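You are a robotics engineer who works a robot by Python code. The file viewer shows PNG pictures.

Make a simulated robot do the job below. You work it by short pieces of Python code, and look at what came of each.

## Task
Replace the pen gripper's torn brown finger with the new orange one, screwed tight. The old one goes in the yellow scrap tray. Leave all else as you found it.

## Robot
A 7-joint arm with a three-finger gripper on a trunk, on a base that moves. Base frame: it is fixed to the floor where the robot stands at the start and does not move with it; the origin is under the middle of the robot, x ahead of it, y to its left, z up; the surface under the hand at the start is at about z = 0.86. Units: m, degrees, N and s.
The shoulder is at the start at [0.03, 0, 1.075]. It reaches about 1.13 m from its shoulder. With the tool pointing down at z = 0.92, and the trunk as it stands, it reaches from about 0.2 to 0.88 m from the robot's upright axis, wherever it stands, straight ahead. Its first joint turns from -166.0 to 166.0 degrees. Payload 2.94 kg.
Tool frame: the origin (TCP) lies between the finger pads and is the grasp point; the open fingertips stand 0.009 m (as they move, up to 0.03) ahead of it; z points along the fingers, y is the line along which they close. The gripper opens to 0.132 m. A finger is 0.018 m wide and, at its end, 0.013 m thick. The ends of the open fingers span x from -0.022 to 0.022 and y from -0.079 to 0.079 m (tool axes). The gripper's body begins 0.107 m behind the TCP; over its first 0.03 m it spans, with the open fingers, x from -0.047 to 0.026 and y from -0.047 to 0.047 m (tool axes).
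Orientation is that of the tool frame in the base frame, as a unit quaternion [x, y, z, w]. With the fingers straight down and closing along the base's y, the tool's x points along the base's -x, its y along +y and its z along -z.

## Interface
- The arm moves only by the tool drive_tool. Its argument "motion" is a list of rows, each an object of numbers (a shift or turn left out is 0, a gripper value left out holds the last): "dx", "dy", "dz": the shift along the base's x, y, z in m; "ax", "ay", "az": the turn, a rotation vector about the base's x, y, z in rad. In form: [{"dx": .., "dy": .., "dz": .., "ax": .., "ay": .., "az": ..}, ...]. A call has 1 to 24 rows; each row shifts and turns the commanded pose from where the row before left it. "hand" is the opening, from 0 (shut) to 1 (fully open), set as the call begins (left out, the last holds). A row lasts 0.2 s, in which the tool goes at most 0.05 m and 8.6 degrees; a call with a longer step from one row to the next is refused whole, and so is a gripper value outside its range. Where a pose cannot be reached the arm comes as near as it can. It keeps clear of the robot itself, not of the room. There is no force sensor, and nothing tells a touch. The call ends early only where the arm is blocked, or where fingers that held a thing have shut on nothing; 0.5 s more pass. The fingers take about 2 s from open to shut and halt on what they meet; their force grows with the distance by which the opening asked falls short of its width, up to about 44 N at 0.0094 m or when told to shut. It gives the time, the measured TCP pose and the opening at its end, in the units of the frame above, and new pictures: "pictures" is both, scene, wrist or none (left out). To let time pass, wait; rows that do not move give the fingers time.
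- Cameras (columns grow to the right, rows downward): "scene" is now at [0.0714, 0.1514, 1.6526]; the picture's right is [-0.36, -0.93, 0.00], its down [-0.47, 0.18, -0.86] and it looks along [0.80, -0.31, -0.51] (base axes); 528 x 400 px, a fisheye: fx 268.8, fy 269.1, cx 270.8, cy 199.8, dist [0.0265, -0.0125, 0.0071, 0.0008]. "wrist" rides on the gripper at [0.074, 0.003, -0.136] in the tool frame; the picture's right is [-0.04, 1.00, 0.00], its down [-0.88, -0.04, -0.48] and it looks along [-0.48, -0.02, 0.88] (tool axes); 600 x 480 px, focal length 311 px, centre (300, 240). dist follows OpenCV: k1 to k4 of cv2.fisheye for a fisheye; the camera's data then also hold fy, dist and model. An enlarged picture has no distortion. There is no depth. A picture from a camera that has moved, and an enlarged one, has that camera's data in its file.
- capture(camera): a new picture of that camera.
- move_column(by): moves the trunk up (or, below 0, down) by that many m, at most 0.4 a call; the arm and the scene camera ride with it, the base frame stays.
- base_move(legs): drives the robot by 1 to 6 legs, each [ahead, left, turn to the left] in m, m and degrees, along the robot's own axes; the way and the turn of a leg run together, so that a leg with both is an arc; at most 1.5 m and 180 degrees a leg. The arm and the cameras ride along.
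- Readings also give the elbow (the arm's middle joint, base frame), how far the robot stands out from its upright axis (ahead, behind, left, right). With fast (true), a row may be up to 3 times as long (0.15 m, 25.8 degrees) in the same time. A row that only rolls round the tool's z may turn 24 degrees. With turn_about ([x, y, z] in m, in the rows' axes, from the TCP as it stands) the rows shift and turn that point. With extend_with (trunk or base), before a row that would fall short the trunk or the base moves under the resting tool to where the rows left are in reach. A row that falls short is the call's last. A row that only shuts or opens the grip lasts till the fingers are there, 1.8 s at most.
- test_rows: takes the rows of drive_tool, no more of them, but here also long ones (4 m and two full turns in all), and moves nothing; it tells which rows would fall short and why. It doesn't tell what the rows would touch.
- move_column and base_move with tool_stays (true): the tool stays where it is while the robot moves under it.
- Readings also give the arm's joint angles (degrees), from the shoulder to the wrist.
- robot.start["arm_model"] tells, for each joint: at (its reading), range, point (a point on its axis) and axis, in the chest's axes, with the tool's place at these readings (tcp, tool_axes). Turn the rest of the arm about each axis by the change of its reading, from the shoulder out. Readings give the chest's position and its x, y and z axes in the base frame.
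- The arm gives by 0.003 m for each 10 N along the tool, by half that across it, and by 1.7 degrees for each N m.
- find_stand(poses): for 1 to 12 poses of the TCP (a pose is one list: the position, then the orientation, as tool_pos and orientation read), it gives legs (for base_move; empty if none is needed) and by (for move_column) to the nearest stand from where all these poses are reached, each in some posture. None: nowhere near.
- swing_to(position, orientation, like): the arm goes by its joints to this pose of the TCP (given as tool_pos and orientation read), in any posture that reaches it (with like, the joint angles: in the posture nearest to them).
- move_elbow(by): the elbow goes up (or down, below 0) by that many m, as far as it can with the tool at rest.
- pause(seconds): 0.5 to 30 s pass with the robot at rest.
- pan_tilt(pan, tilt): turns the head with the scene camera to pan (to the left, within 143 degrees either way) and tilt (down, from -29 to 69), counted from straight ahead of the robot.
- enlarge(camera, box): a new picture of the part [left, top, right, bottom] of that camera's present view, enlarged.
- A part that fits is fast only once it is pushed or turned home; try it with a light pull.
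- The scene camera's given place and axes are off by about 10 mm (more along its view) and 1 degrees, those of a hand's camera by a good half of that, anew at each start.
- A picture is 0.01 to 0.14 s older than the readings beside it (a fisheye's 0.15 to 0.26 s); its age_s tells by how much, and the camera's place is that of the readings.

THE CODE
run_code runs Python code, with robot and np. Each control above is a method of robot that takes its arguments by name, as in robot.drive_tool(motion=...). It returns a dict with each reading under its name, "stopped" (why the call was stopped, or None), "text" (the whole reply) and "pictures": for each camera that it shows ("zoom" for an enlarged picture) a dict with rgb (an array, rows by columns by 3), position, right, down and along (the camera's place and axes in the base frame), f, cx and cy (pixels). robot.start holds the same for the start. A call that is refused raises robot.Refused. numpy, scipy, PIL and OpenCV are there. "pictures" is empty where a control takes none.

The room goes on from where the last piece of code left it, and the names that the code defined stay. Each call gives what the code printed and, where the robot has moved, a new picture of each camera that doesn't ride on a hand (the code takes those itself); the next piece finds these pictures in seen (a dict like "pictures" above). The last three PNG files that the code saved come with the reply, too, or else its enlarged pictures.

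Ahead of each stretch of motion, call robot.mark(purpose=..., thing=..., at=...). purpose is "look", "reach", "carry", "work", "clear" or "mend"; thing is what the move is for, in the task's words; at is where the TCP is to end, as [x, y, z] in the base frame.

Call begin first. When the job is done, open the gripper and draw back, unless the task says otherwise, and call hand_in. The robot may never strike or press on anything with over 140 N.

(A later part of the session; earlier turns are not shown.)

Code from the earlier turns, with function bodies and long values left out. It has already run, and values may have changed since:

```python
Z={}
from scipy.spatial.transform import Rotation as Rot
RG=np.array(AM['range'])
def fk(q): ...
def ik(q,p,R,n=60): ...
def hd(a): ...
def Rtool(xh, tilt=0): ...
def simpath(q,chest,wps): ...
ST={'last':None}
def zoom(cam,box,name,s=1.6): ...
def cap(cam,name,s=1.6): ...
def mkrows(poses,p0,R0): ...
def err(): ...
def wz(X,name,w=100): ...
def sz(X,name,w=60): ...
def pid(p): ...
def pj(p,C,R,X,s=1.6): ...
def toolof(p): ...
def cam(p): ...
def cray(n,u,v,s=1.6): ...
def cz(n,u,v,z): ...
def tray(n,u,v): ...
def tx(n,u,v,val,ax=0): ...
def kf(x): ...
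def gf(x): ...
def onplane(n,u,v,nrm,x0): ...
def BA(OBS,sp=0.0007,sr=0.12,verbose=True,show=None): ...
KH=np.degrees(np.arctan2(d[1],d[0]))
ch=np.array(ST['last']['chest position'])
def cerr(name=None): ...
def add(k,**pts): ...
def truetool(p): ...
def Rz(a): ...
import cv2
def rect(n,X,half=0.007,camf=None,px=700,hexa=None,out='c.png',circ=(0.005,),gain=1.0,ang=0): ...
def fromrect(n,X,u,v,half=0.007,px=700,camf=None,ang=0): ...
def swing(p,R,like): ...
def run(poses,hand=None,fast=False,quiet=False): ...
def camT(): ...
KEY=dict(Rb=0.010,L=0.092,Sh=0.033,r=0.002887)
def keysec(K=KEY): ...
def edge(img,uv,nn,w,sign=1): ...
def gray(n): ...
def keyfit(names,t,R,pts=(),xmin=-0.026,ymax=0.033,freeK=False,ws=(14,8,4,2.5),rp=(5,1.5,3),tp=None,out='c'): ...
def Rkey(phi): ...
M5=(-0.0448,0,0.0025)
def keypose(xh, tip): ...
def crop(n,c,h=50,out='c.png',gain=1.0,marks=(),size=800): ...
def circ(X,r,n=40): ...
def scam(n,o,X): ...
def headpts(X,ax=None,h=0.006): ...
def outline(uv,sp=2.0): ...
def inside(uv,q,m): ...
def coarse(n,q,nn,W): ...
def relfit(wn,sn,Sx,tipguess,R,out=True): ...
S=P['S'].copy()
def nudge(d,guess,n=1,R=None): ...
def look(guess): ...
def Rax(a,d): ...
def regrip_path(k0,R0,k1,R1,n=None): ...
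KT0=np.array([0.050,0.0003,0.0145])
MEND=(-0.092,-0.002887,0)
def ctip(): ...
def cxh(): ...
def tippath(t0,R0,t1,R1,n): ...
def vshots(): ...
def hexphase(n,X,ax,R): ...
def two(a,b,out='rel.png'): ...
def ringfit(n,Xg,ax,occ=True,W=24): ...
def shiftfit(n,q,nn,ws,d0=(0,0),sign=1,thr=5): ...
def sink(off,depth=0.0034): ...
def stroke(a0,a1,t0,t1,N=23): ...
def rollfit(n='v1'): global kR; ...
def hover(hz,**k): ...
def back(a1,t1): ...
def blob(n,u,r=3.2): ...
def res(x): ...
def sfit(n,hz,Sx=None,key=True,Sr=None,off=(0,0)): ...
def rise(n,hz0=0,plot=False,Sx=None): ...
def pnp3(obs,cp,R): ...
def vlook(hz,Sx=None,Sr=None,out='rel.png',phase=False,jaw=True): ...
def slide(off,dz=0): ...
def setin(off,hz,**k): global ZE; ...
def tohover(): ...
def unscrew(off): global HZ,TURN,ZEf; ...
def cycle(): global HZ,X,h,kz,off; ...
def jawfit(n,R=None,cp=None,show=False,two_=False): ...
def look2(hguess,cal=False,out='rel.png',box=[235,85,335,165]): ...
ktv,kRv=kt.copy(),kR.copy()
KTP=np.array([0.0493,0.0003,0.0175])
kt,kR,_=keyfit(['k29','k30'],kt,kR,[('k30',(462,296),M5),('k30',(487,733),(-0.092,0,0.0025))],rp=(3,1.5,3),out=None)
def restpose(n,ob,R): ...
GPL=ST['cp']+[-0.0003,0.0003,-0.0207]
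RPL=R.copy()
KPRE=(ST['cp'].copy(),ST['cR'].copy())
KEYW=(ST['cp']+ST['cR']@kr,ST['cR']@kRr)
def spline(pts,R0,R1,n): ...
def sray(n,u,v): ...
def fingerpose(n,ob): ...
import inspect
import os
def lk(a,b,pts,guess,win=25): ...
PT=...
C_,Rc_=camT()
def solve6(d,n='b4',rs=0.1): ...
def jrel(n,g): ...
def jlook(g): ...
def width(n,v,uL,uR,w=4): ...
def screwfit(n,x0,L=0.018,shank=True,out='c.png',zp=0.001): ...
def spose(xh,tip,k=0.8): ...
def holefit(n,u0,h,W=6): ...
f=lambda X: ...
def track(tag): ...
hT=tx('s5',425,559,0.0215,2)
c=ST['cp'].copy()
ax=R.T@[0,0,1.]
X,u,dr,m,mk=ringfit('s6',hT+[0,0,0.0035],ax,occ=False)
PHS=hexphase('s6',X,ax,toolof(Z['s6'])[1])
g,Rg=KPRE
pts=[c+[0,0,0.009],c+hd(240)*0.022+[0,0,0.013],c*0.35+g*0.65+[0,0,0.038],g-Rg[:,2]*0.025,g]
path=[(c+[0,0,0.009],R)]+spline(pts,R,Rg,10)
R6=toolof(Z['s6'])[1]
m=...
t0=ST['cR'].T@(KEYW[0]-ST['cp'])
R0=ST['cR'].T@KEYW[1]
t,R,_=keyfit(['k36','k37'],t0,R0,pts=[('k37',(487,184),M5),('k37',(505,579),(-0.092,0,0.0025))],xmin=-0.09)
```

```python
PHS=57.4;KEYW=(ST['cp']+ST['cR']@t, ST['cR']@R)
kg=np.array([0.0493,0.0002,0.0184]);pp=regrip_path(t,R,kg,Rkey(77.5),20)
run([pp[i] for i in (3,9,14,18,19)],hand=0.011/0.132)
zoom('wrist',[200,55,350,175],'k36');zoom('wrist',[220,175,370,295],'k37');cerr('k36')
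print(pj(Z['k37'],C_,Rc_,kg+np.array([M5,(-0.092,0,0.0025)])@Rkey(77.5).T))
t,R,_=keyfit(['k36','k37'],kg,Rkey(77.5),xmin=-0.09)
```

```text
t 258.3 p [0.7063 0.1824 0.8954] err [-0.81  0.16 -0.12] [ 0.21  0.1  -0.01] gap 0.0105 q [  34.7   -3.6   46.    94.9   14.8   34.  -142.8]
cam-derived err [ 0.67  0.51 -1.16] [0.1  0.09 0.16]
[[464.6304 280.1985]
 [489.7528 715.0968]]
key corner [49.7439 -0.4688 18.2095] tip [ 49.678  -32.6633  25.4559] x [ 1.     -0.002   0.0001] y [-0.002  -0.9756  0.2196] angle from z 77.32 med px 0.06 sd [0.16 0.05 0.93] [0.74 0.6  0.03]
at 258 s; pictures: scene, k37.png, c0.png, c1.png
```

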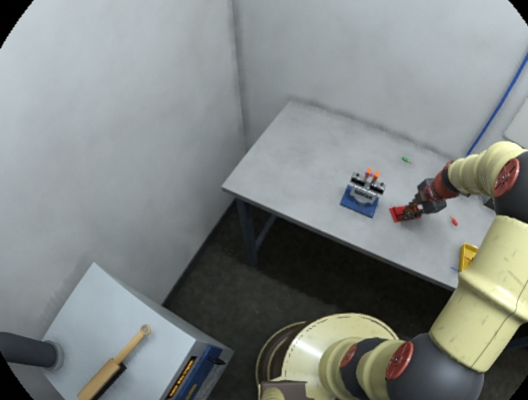

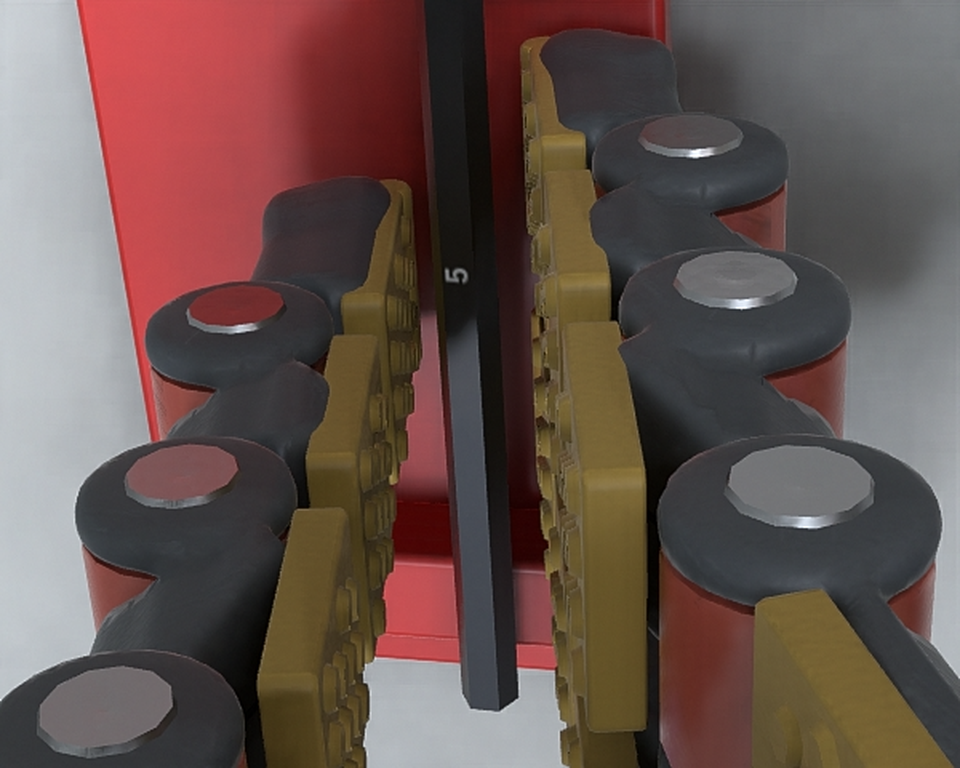

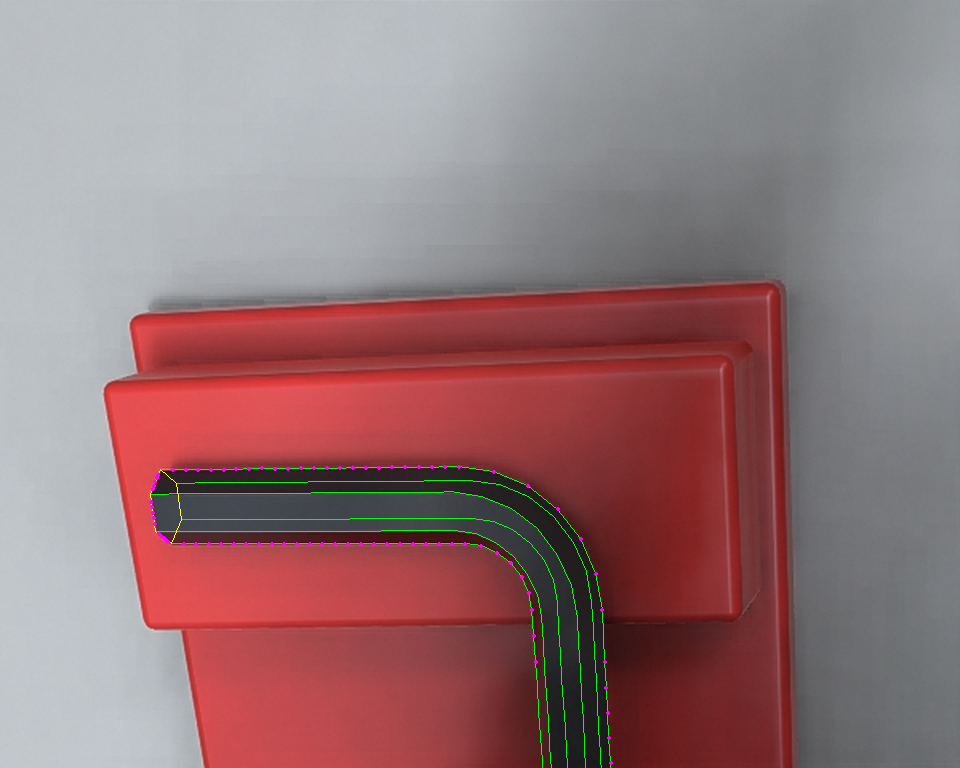

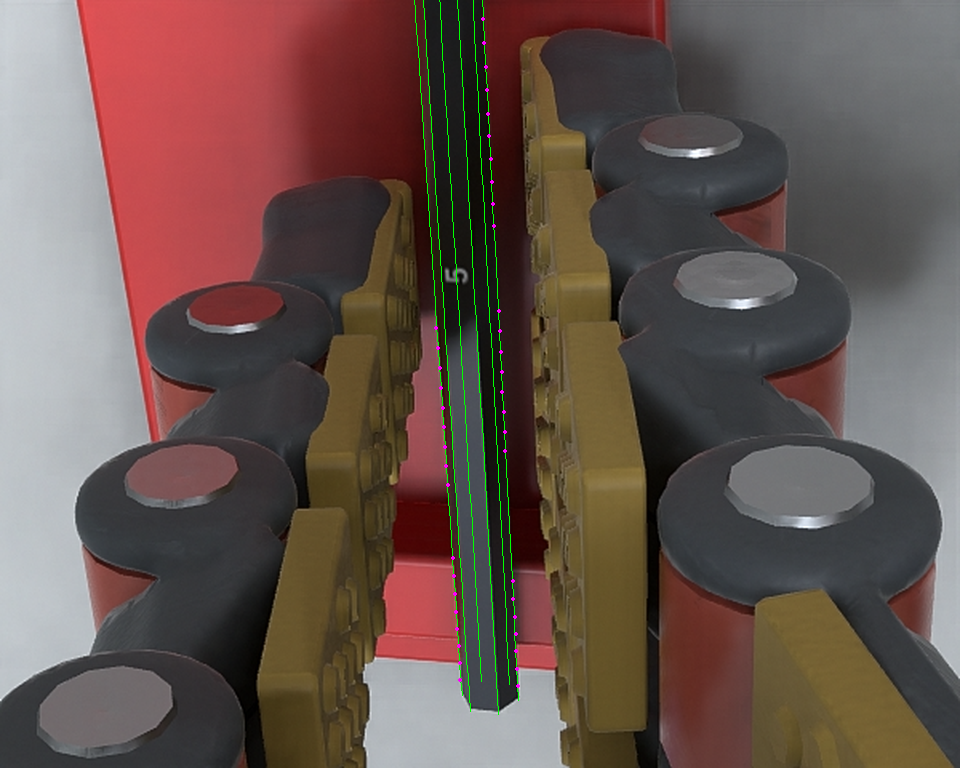

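```python
c=ST['cp'].copy();Rk_=ST['cR'].copy();c2=c+Rk_@[0,-0.0005,0];GPICK=(c2.copy(),Rk_.copy())
run([(c2,Rk_)]*4,hand=0)
robot.mark(purpose='carry',thing='hex key, into the screw',at=list(map(float,keypose(177.4,S+[0,0,0.001])[0])))
run([(c2+[0,0,0.005],Rk_),(c2+[-0.001,0,0.018],Rk_),(c2+[-0.002,0,0.036],Rk_)])
zoom('wrist',[200,55,350,175],'k36');zoom('wrist',[220,175,370,295],'k37')
t,R,_=keyfit(['k36','k37'],[t[0],0.0003,t[2]],R,xmin=-0.09);kt,kR=t,R
for xh in (177.4,152.7,117.4):
    g,Rg=keypose(xh,S+[0,0,0.02]);print(xh,g,np.degrees(Rot.from_matrix(Rg@Rk_.T).as_rotvec()))
    q=simpath(ST['q'].copy(),ch,[('up',ST['cp']+[0,0,0.05],Rk_),('hover',g,Rg)])
```

```text
t 260.1 p [0.7077 0.1813 0.8954] err [ 0.11 -1.   -0.23] [0.29 0.19 0.  ] gap 0.0057 q [  34.7   -3.4   45.9   94.7   14.8   34.1 -142.6]
t 261.2 p [0.7054 0.1818 0.9318] err [-0.19 -0.5   0.17] [ 0.21  0.1  -0.01] gap 0.0057 q [  34.9   -5.7   43.7   95.3   13.5   38.  -141.2]
key corner [49.4555  0.2504 18.9497] tip [ 49.6718 -32.0223  25.8362] x [ 1.      0.0052 -0.0071] y [ 0.0066 -0.978   0.2087] angle from z 77.95 med px 0.13 sd [0.15 0.04 0.83] [0.71 0.64 0.03] 
177.4 [0.8029 0.2826 1.0401] [ 69.0796  72.7356 -75.7536]
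Traceback (most recent call last):
  File "code147", line 9, in <module>
    q=simpath(ST['q'].copy(),ch,[('up',ST['cp']+[0,0,0.05],Rk_),('hover',g,Rg)])
  File "code6", line 29, in simpath
    x,Rc,_,_=fk(q); p=np.array(p)-chest; rv=Rot.from_matrix(R@Rc.T).as_rotvec(); m=999
             ~~^^^
  File "code6", line 7, in fk
    ps.append(R@PT[i]+t);axs.append(R@AX[i])
              ~^~~~~~
ValueError: matmul: Input operand 1 has a mismatch in its core dimension 0, with gufunc signature (n?,k),(k,m?)->(n?,m?) (size 4 is different from 3)
at 261 s; pictures: scene, k37.png, c0.png, c1.png
```

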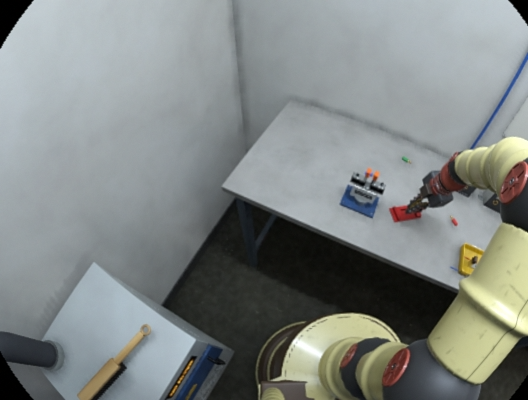

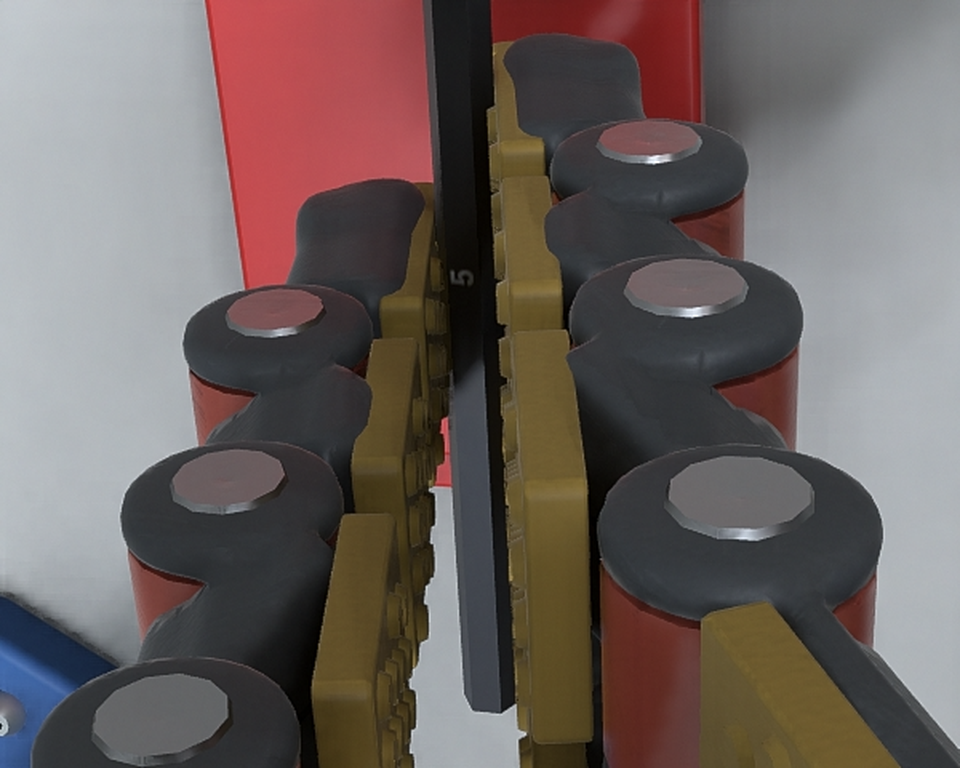

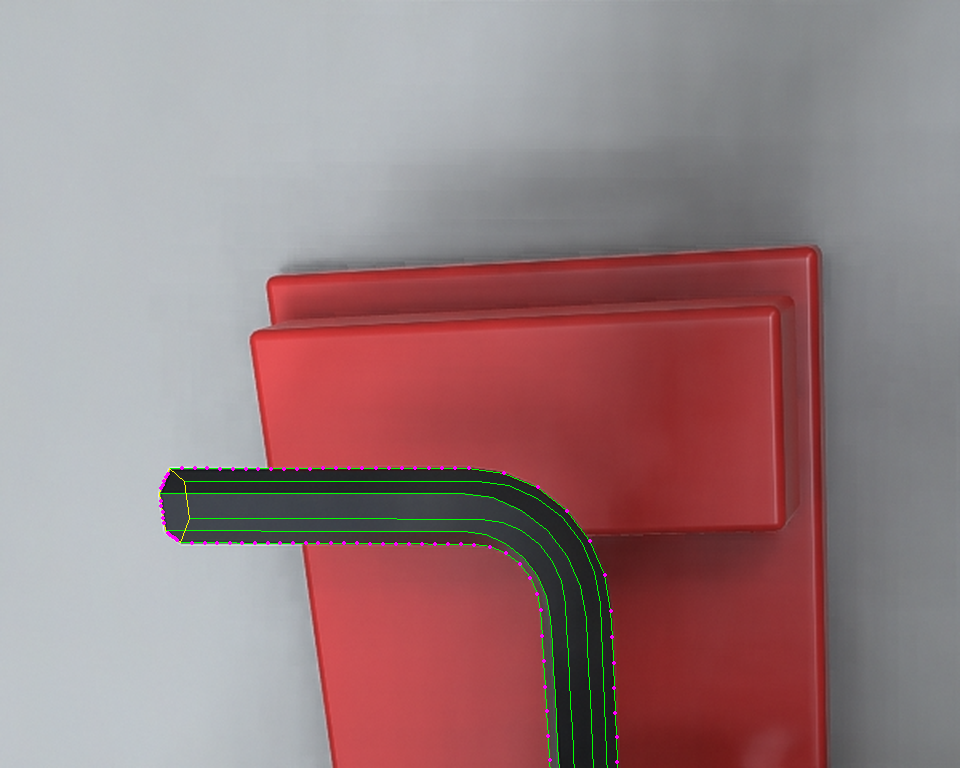

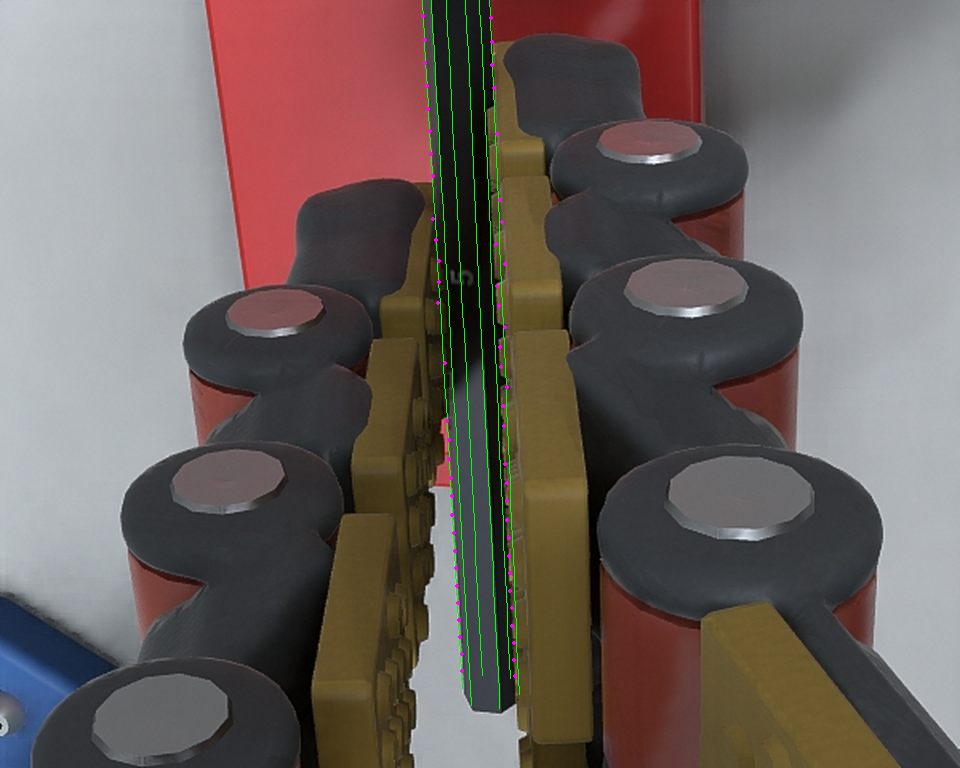

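```python
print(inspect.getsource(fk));am=robot.start['arm_model'];print(am if not isinstance(am,dict) else list(am.keys()))
J_=am['joints'] if isinstance(am,dict) and 'joints' in am else None
PTF=PT
PT=np.array([j['point'] for j in J_]);print(fk(ST['q'])[0]+ch,ST['p'],RG)
kt,kR,_=keyfit(['k36','k37'],kt,kR,pts=[('k37',(462,278),M5),('k37',(487,712),(-0.092,0,0.0025))],xmin=-0.026,out=None)
for xh in (177.4,152.7,117.4):
    g,Rg=keypose(xh,S+[0,0,0.02]);print(xh,g,np.degrees(Rot.from_matrix(Rg@Rk_.T).as_rotvec()))
    q=simpath(ST['q'].copy(),ch,[('up',ST['cp']+[0,0,0.05],Rk_),('hover',g,Rg),('vert',g+[0,0.018,0],Rtool(xh,0)),('90',S-hd(90)*0.05+[0,0,0.05],Rtool(90,0)),('0',S-hd(0)*0.05+[0,0,0.05],Rtool(0,0))])
```

```text
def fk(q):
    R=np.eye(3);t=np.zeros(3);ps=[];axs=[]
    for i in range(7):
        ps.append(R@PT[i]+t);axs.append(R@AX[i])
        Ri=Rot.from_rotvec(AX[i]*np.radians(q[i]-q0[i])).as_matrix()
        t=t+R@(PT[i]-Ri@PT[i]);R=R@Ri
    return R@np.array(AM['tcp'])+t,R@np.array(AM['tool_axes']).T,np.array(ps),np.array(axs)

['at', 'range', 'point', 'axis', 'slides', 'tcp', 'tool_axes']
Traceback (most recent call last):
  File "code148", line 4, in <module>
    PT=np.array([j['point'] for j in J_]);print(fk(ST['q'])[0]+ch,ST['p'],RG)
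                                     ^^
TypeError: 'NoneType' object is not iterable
at 261 s; pictures: none, as the robot has not moved
```

```python
PT=np.array(am['point']);print(fk(ST['q'])[0]+ch,ST['p'],RG.tolist())
kt,kR,_=keyfit(['k36','k37'],kt,kR,pts=[('k37',(462,278),M5),('k37',(487,712),(-0.092,0,0.0025))],xmin=-0.026,out=None)
for xh in (177.4,152.7,117.4):
    g,Rg=keypose(xh,S+[0,0,0.02]);print(xh,g,np.degrees(Rot.from_matrix(Rg@Rk_.T).as_rotvec()))
    q=simpath(ST['q'].copy(),ch,[('up',ST['cp']+[0,0,0.05],Rk_),('hover',g,Rg),('vert',g+[0,0.018,0],Rtool(xh,0)),('90',S-hd(90)*0.05+[0,0,0.05],Rtool(90,0)),('0',S-hd(0)*0.05+[0,0,0.05],Rtool(0,0))])
cap('scene','ss',2.2)
```

```text
[0.7012 0.1806 0.9348] [0.7054 0.1818 0.9318] [[-164.0, 164.0], [-84.0, 118.0], [-26.0, 95.0], [2.0, 147.0], [-164.0, 164.0], [-115.0, 115.0], [-172.0, 172.0]]
key corner [49.5838  0.2575 18.2618] tip [ 49.716  -31.9315  25.5318] x [ 1.      0.0035 -0.0027] y [ 0.004  -0.9754  0.2203] angle from z 77.27 med px 0.02 sd [0.04 0.02 0.24] [0.25 0.15 0.06] 
177.4 [0.8032 0.2835 1.04  ] [ 68.3394  72.4264 -76.052 ]
up [  34.   -7.   41.   95.   12.   43. -139.] 0.0 min j6 38
hover [ 38.  36.  24.  70.  56. 107. -50.] 0.0 min j6 49
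vert [ 15.   8.  25.  85.  -0.  62. -12.] 0.0 min j6 62
90 [21.  4. 26. 90. -0. 60. 69.] 0.0 min j6 60
0 [ 18.  -5.  28. 100.  -0.  58. 162.] 0.0001 min j6 58
152.7 [0.7903 0.265  1.04  ] [ 87.2242  59.5296 -93.487 ]
up [  34.   -7.   41.   95.   12.   43. -139.] 0.0 min j6 38
hover [ 45.  22.  31.  86.  69.  91. -51.] 0.0 min j6 49
vert [17.  9. 21. 89. -0. 61. 10.] 0.0 min j6 60
90 [21.  6. 23. 93. -0. 59. 69.] 0.0 min j6 59
0 [ 18.  -3.  24. 102.  -0.  57. 162.] 0.0001 min j6 57
117.4 [0.7613 0.2514 1.04  ] [ 112.684    33.7277 -116.0764]
up [  34.   -7.   41.   95.   12.   43. -139.] 0.0 min j6 38
hover [ 49.   1.  40. 110.  96.  72. -60.] 0.0 min j6 48
vert [19. 11. 10. 99. -0. 59. 43.] 0.0 min j6 42
90 [ 21.  12.  11. 100.  -0.  58.  69.] 0.0 min j6 58
0 [ 18.   3.  12. 109.  -0.  55. 162.] 0.0001 min j6 55
at 261 s; pictures: ss.png
```

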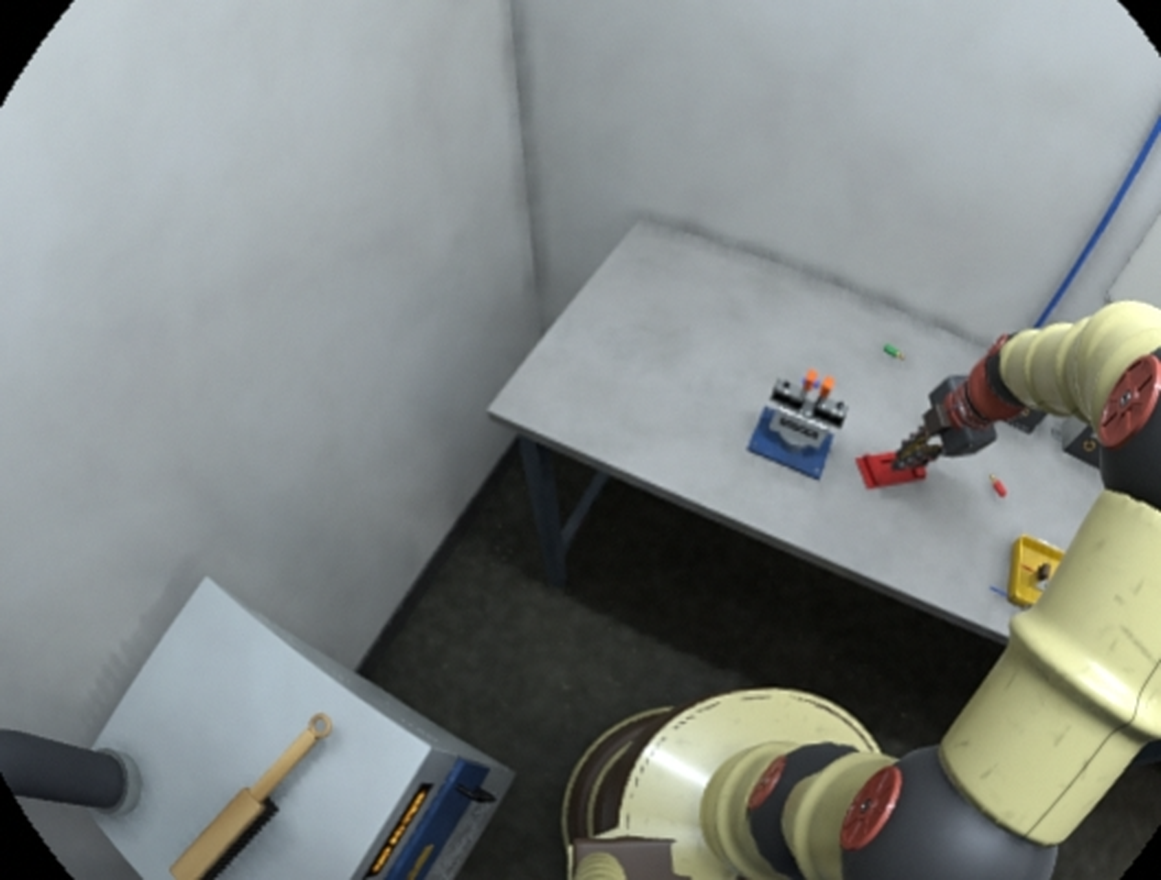

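```python
p=Z['ss']
def fray(u,v,s=2.2):
    K=np.array([[p['f'],0,p['cx']],[0,p['fy'],p['cy']],[0,0,1]]);x,y=cv2.fisheye.undistortPoints(np.array([[[u/s,v/s]]],float),K,np.array(p['dist']))[0,0]
    d=np.array(p['right'])*x+np.array(p['down'])*y+np.array(p['along']);return np.array(p['position']),d
def onz(u,v,z,s=2.2): o,d=fray(u,v,s);return o+d*(z-o[2])/d[2]
wa,wb=onz(640,218,0.86),onz(1000,338,0.86);print(wa,wb);nw=np.cross(wb-wa,[0,0,1]);nw/=np.linalg.norm(nw)
print('regulator',onz(450,187,0.86,1),onz(468,197,0.86,1),[onz(479,159,z,1) for z in (0.93,0.96,0.99)])
g,Rg=keypose(177.4,S+[0,0,0.0039+0.008]);c=ST['cp'].copy()
pts=[c,c+[0.006,0.002,0.05],c*0.45+g*0.55+[0,-0.012,0.075],g+[-0.003,-0.008,0.024],g]
path=spline(pts,Rk_,Rg,17);q=ST['q'].copy()
for P_,R_ in path:
    q,e=ik(q,P_-ch,R_);ps=fk(q)[2]+ch;tp=P_+R_@(kt+kR[:,1]*0.033)
    print(np.round(P_,3),'tip-S',np.round((tp-S)*1e3),'wrist',np.round(P_-R_[:,2]*0.33,3),np.round(ps[5],3),'wall',round(abs((ps[5]-wa)@nw),3),np.round(q))
print(robot.test_rows(motion=mkrows(path,ST['cp'],ST['cR']))['text'])
```

```text
[1.3558 0.5447 0.86  ] [ 1.0368 -0.2096  0.86  ]
regulator [ 0.8425 -0.0896  0.86  ] [ 0.7939 -0.1681  0.86  ] [array([ 0.9476, -0.2689,  0.93  ]), array([ 0.9179, -0.229 ,  0.96  ]), array([ 0.8882, -0.1891,  0.99  ])]
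[0.706 0.182 0.94 ] tip-S [ -11. -168.  -67.] wrist [0.658 0.157 1.265] [0.667 0.162 1.204] wall 0.486 [  34.   -2.   41.   92.   12.   45. -134.]
[0.707 0.182 0.95 ] tip-S [ -16. -169.  -63.] wrist [0.68  0.137 1.276] [0.685 0.146 1.215] wall 0.462 [  35.    2.   39.   89.   11.   52. -129.]
[0.708 0.183 0.962] tip-S [ -21. -169.  -56.] wrist [0.701 0.116 1.285] [0.703 0.129 1.224] wall 0.44 [  35.    5.   36.   86.   12.   59. -123.]
[0.71  0.184 0.976] tip-S [ -26. -167.  -48.] wrist [0.721 0.095 1.293] [0.719 0.111 1.234] wall 0.418 [  36.    8.   34.   82.   13.   67. -118.]
[0.714 0.186 0.991] tip-S [ -29. -163.  -37.] wrist [0.74  0.073 1.3  ] [0.735 0.094 1.242] wall 0.396 [  36.   12.   32.   79.   14.   74. -113.]
[0.719 0.189 1.007] tip-S [ -31. -157.  -25.] wrist [0.758 0.052 1.305] [0.75  0.078 1.249] wall 0.376 [  36.   15.   30.   76.   15.   81. -108.]
[0.725 0.194 1.023] tip-S [ -31. -149.  -12.] wrist [0.774 0.034 1.307] [0.765 0.064 1.254] wall 0.357 [  37.   18.   27.   73.   17.   87. -103.]
[0.734 0.201 1.038] tip-S [ -29. -137.    1.] wrist [0.79  0.017 1.306] [0.78  0.052 1.255] wall 0.339 [ 37.  21.  26.  70.  20.  93. -97.]
[0.744 0.211 1.05 ] tip-S [ -25. -123.   12.] wrist [0.805 0.004 1.301] [0.793 0.043 1.254] wall 0.323 [ 37.  24.  24.  68.  23.  98. -91.]
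[0.756 0.223 1.06 ] tip-S [ -20. -106.   22.] wrist [ 0.818 -0.005  1.29 ] [0.806 0.038 1.247] wall 0.309 [ 36.  27.  23.  66.  27. 102. -85.]
[0.769 0.237 1.066] tip-S [-12. -86.  28.] wrist [ 0.828 -0.011  1.275] [0.817 0.035 1.236] wall 0.298 [ 36.  29.  22.  65.  31. 105. -78.]
[0.782 0.251 1.068] tip-S [ -5. -65.  31.] wrist [ 0.835 -0.015  1.255] [0.825 0.035 1.22 ] wall 0.29 [ 36.  31.  21.  64.  36. 106. -72.]
[0.792 0.264 1.066] tip-S [  0. -46.  31.] wrist [ 0.837 -0.019  1.23 ] [0.828 0.034 1.199] wall 0.287 [ 36.  33.  21.  64.  40. 107. -66.]
[0.799 0.273 1.059] tip-S [  3. -30.  27.] wrist [ 0.832 -0.024  1.2  ] [0.826 0.032 1.174] wall 0.288 [ 36.  34.  22.  65.  45. 108. -62.]
[0.802 0.278 1.05 ] tip-S [  3. -18.  21.] wrist [ 0.821 -0.029  1.168] [0.818 0.028 1.146] wall 0.295 [ 36.  35.  23.  67.  48. 107. -57.]
[0.803 0.281 1.04 ] tip-S [ 1. -9. 16.] wrist [ 0.806 -0.035  1.135] [0.805 0.025 1.117] wall 0.304 [ 37.  36.  24.  68.  52. 107. -54.]
[0.803 0.283 1.032] tip-S [ 0. -0. 12.] wrist [ 0.788 -0.038  1.105] [0.791 0.022 1.091] wall 0.317 [ 38.  36.  25.  70.  56. 106. -50.]
every row is in reach
at 261 s; pictures: scene
```

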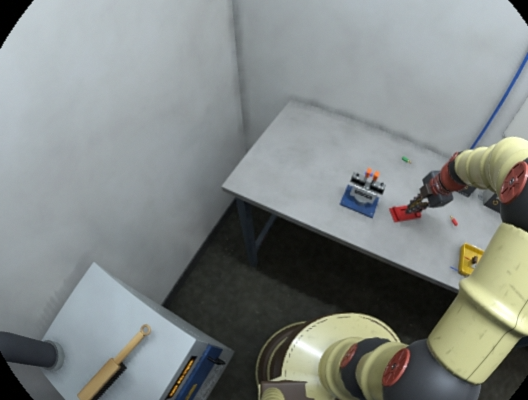

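```python
HZ=0.0039;SH=S+[0,0,HZ]
run(path+[path[-1]])
def look3(guess):
    wz(SH,'sw',100);sz(S+[0,0,0.015],'ss',50);o=relfit('sw','ss',SH,SH+np.array(guess),ST['cR']);return o
zoom('wrist',[200,55,350,175],'k36');zoom('wrist',[220,175,370,295],'k37')
kt,kR,_=keyfit(['k36','k37'],kt,kR,pts=[('k37',(462,278),M5),('k37',(487,712),(-0.092,0,0.0025))],xmin=-0.026,out=None)
off=look3([0,0,0.008]);print('rise',rise('ss',HZ))
```

```text
t 265.1 p [0.8046 0.283  1.0328] err [ 1.43 -0.49  0.86] [0.3  0.1  0.11] gap 0.0057 q [ 38.6  34.6  25.   71.   55.9 106.8 -50.3]
key corner [49.4982  0.2203 18.4826] tip [ 49.6053 -31.9913  25.6521] x [ 1.      0.003  -0.0014] y [ 0.0032 -0.9761  0.2173] angle from z 77.45 med px 0.03 sd [0.04 0.02 0.24] [0.26 0.15 0.06] 
  sw head [  5.61 -18.69  -0.29] 0.39 key [-0.    0.09  0.2 ] 0.07
  ss head [-1.95  3.94 -0.23] 0.3 key [ 2.2  -1.76  0.1 ] 0.1
tip - socket mm [ 1.3  -1.25  7.79] res [-0.07  0.06 -0.12 -1.17]
rise 4.3
at 265 s; pictures: scene, sw.png, ss.png, rel.png
```

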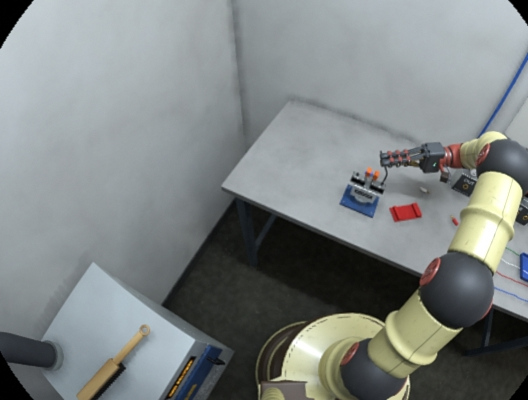

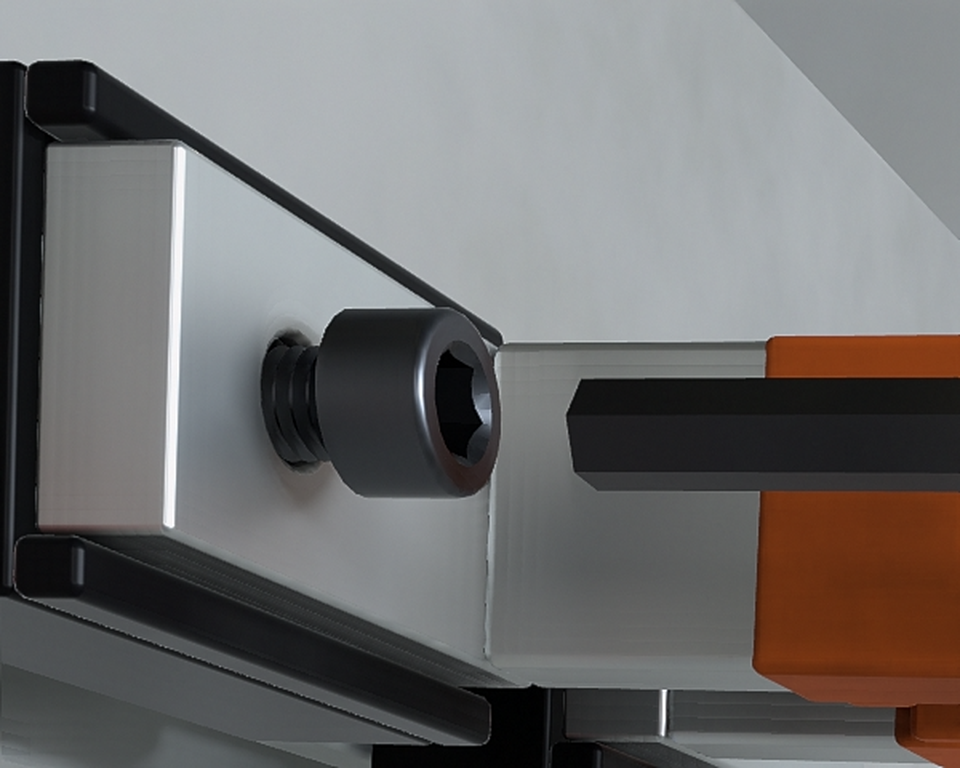

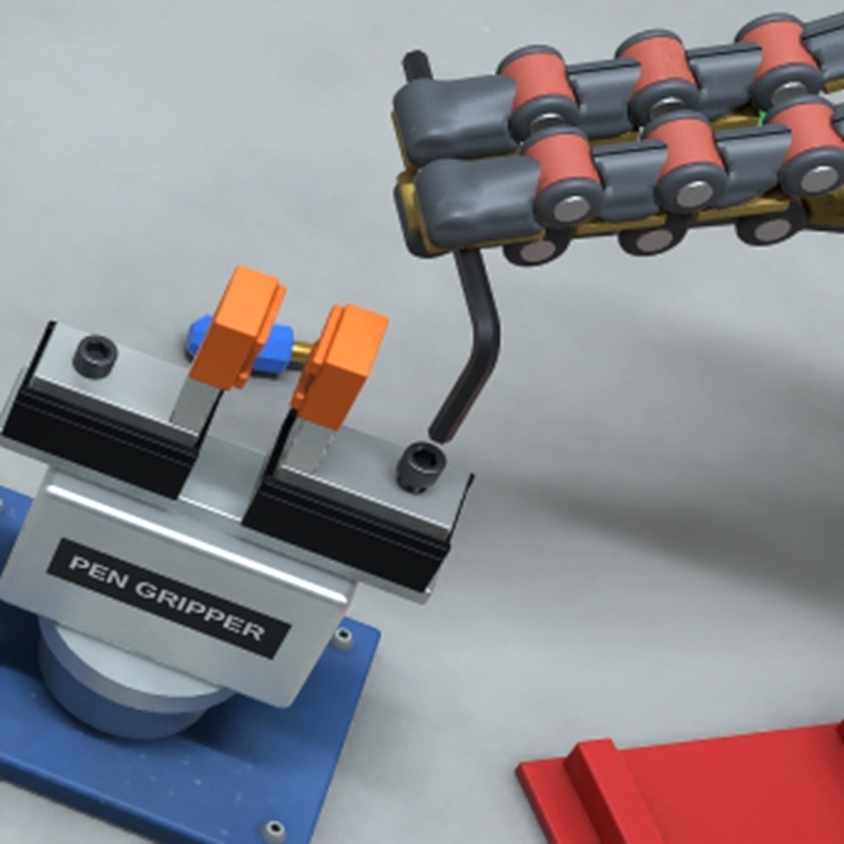

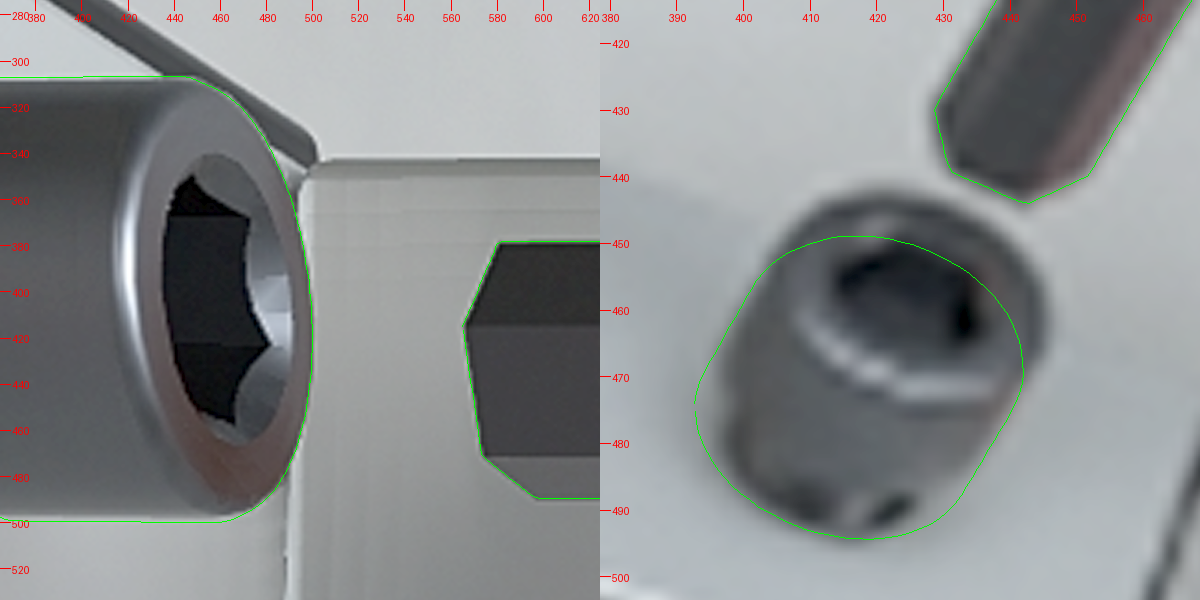

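```python
c=ST['cp'].copy();R=ST['cR'];d=-off+[0,0,0.0015]
run([(c+d*[0.6,0.6,0.4],R),(c+d*[1,1,0.85],R),(c+d,R),(c+d,R)])
off=look3([0,0,0.0015]);os.remove('ss.png');os.remove('sw.png')
```

```text
t 265.9 p [0.8031 0.2838 1.026 ] err [ 1.24 -0.94  0.35] [0.23 0.1  0.11] gap 0.0057 q [ 38.5  34.9  25.3  71.1  55.7 106.4 -51. ]
  sw head [ 1.64 -8.28 -0.23] 0.43 key [-0.    0.06  0.13] 0.08
  ss head [-1.13  4.4  -0.1 ] 0.25 key [-9.7  17.34  0.08] 0.21
tip - socket mm [ 0.68 -0.07  1.26] res [0. 0. 0. 0.]
at 266 s; pictures: scene, rel.png
```

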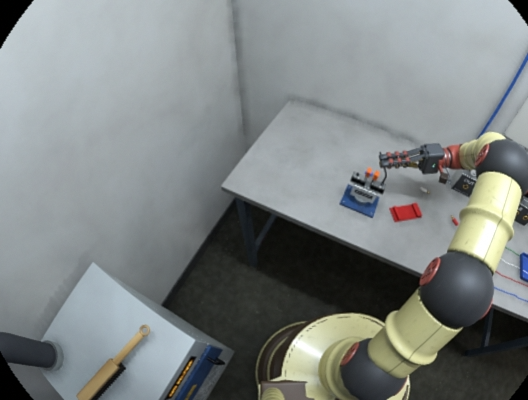

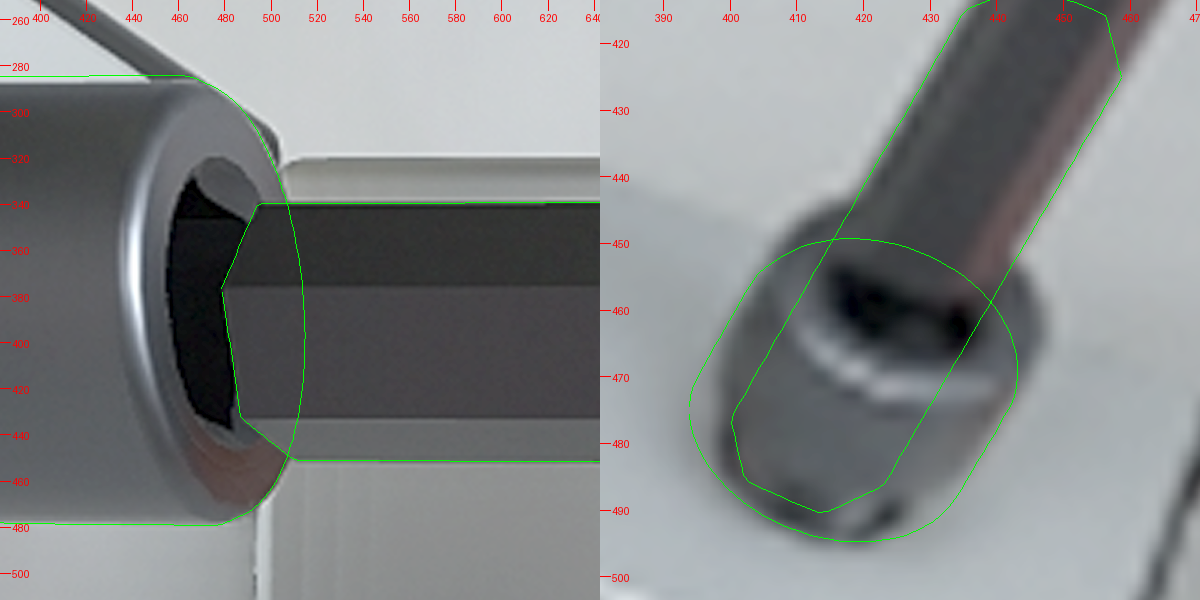

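```python
c=ST['cp'].copy();R=ST['cR'];l=-off*[1,1,0]
run([(c+l-[0,0,0.0002],R),(c+l-[0,0,0.0012],R),(c+l-[0,0,0.0024],R),(c+l-[0,0,0.0024],R)])
off=look3([0,0,-0.0008]);os.remove('ss.png');os.remove('sw.png')
```

```text
t 267.1 p [0.8019 0.2844 1.0234] err [ 0.72 -0.42  0.15] [0.14 0.03 0.2 ] gap 0.0057 q [ 38.5  35.   25.4  71.1  55.6 106.3 -51.2]
  sw head [11.74 -0.25 -0.45] 0.31 key [ 0.   -0.05  0.08] 0.08
  ss head [-1.44  4.73 -0.13] 0.3 key [-11.6   22.28   0.11] 0.13
tip - socket mm [ 0.01 -0.04 -1.88] res [ 0.  0. -0.  0.]
at 267 s; pictures: scene, rel.png
```

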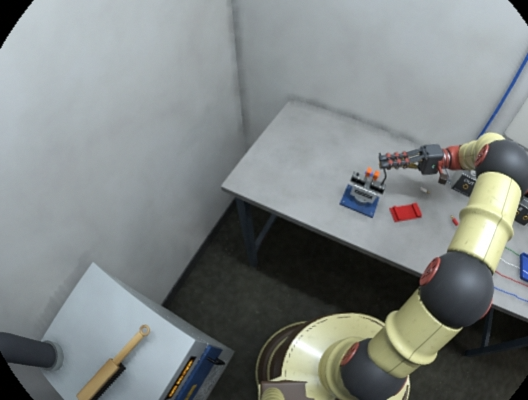

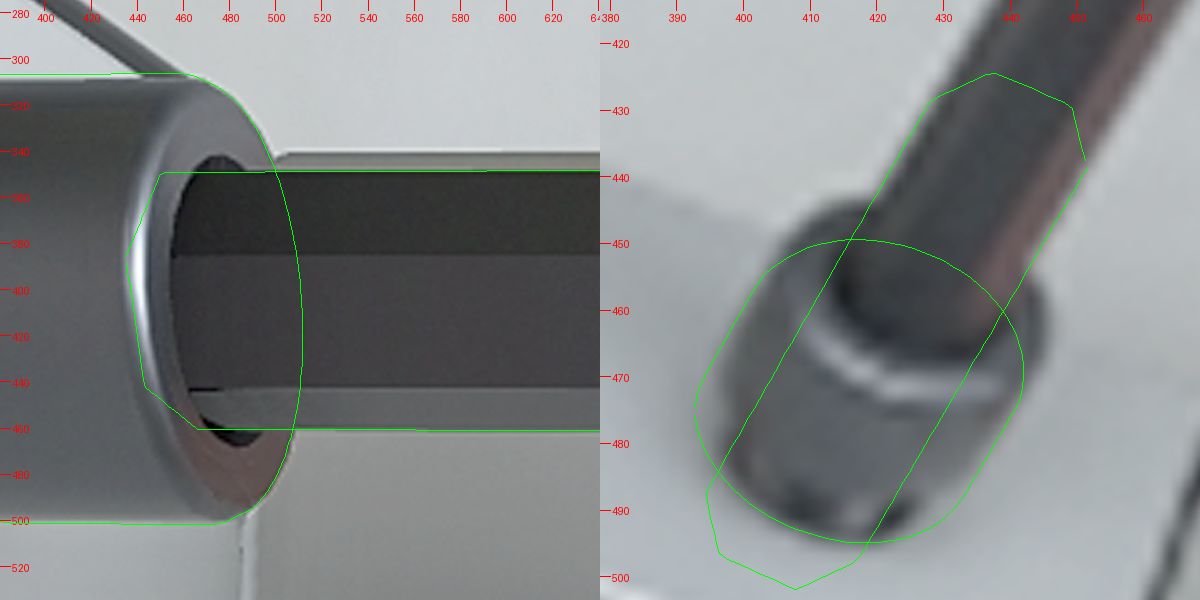

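```python
t0=ctip();a0=cxh();print(a0,(t0-S)*1e3)
t1=t0-[0,0,0.0022];t2=t1+[0.0002,0,-0.0001]
path=[keypose(a0,t0-[0,0,0.0014]),keypose(a0-1,t1)]+[keypose(a0+(152.7-a0)*u,t1+(t2-t1)*u) for u in (0.25,0.55,0.83,1,1)]
robot.mark(purpose='work',thing='screw of the new finger, turned in with the hex key',at=list(map(float,path[-1][0])))
run(path);HZ=0.0038;SH=S+[0,0,HZ]
off=look3([0,0,-0.0034]);os.remove('ss.png');os.remove('sw.png')
zoom('wrist',[200,55,350,175],'k36');zoom('wrist',[220,175,370,295],'k37')
_=keyfit(['k36','k37'],kt,kR,pts=[('k37',(462,278),M5),('k37',(487,712),(-0.092,0,0.0025))],xmin=-0.026,ymax=0.027);os.remove('k36.png');os.remove('k37.png')
```

```text
177.33612343063712 [-1.8717  1.4235  3.1243]
t 268.8 p [0.789  0.267  1.0213] err [0.53 0.69 0.44] [ 0.11  0.19 -0.06] gap 0.0057 q [ 45.1  22.   31.9  86.9  68.7  90.8 -53.2]
  sw head [ 1.7   0.59 -0.94] 0.35 key [-0.   -0.05  0.07] 0.07
  ss head [-0.17  4.17 -0.1 ] 0.26 key [  9.76 -11.91  -0.09] 0.09
tip - socket mm [-0.16 -0.12 -3.46] res [-0. -0. -0.  0.]
key corner [49.5182  0.3259 18.1442] tip [ 49.7097 -31.8529  25.458 ] x [ 1.      0.0047 -0.0054] y [ 0.0058 -0.9751  0.2216] angle from z 77.19 med px 0.01 sd [0.11 0.04 0.59] [0.91 0.32 0.08]
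at 269 s; pictures: scene, rel.png, c0.png, c1.png
```

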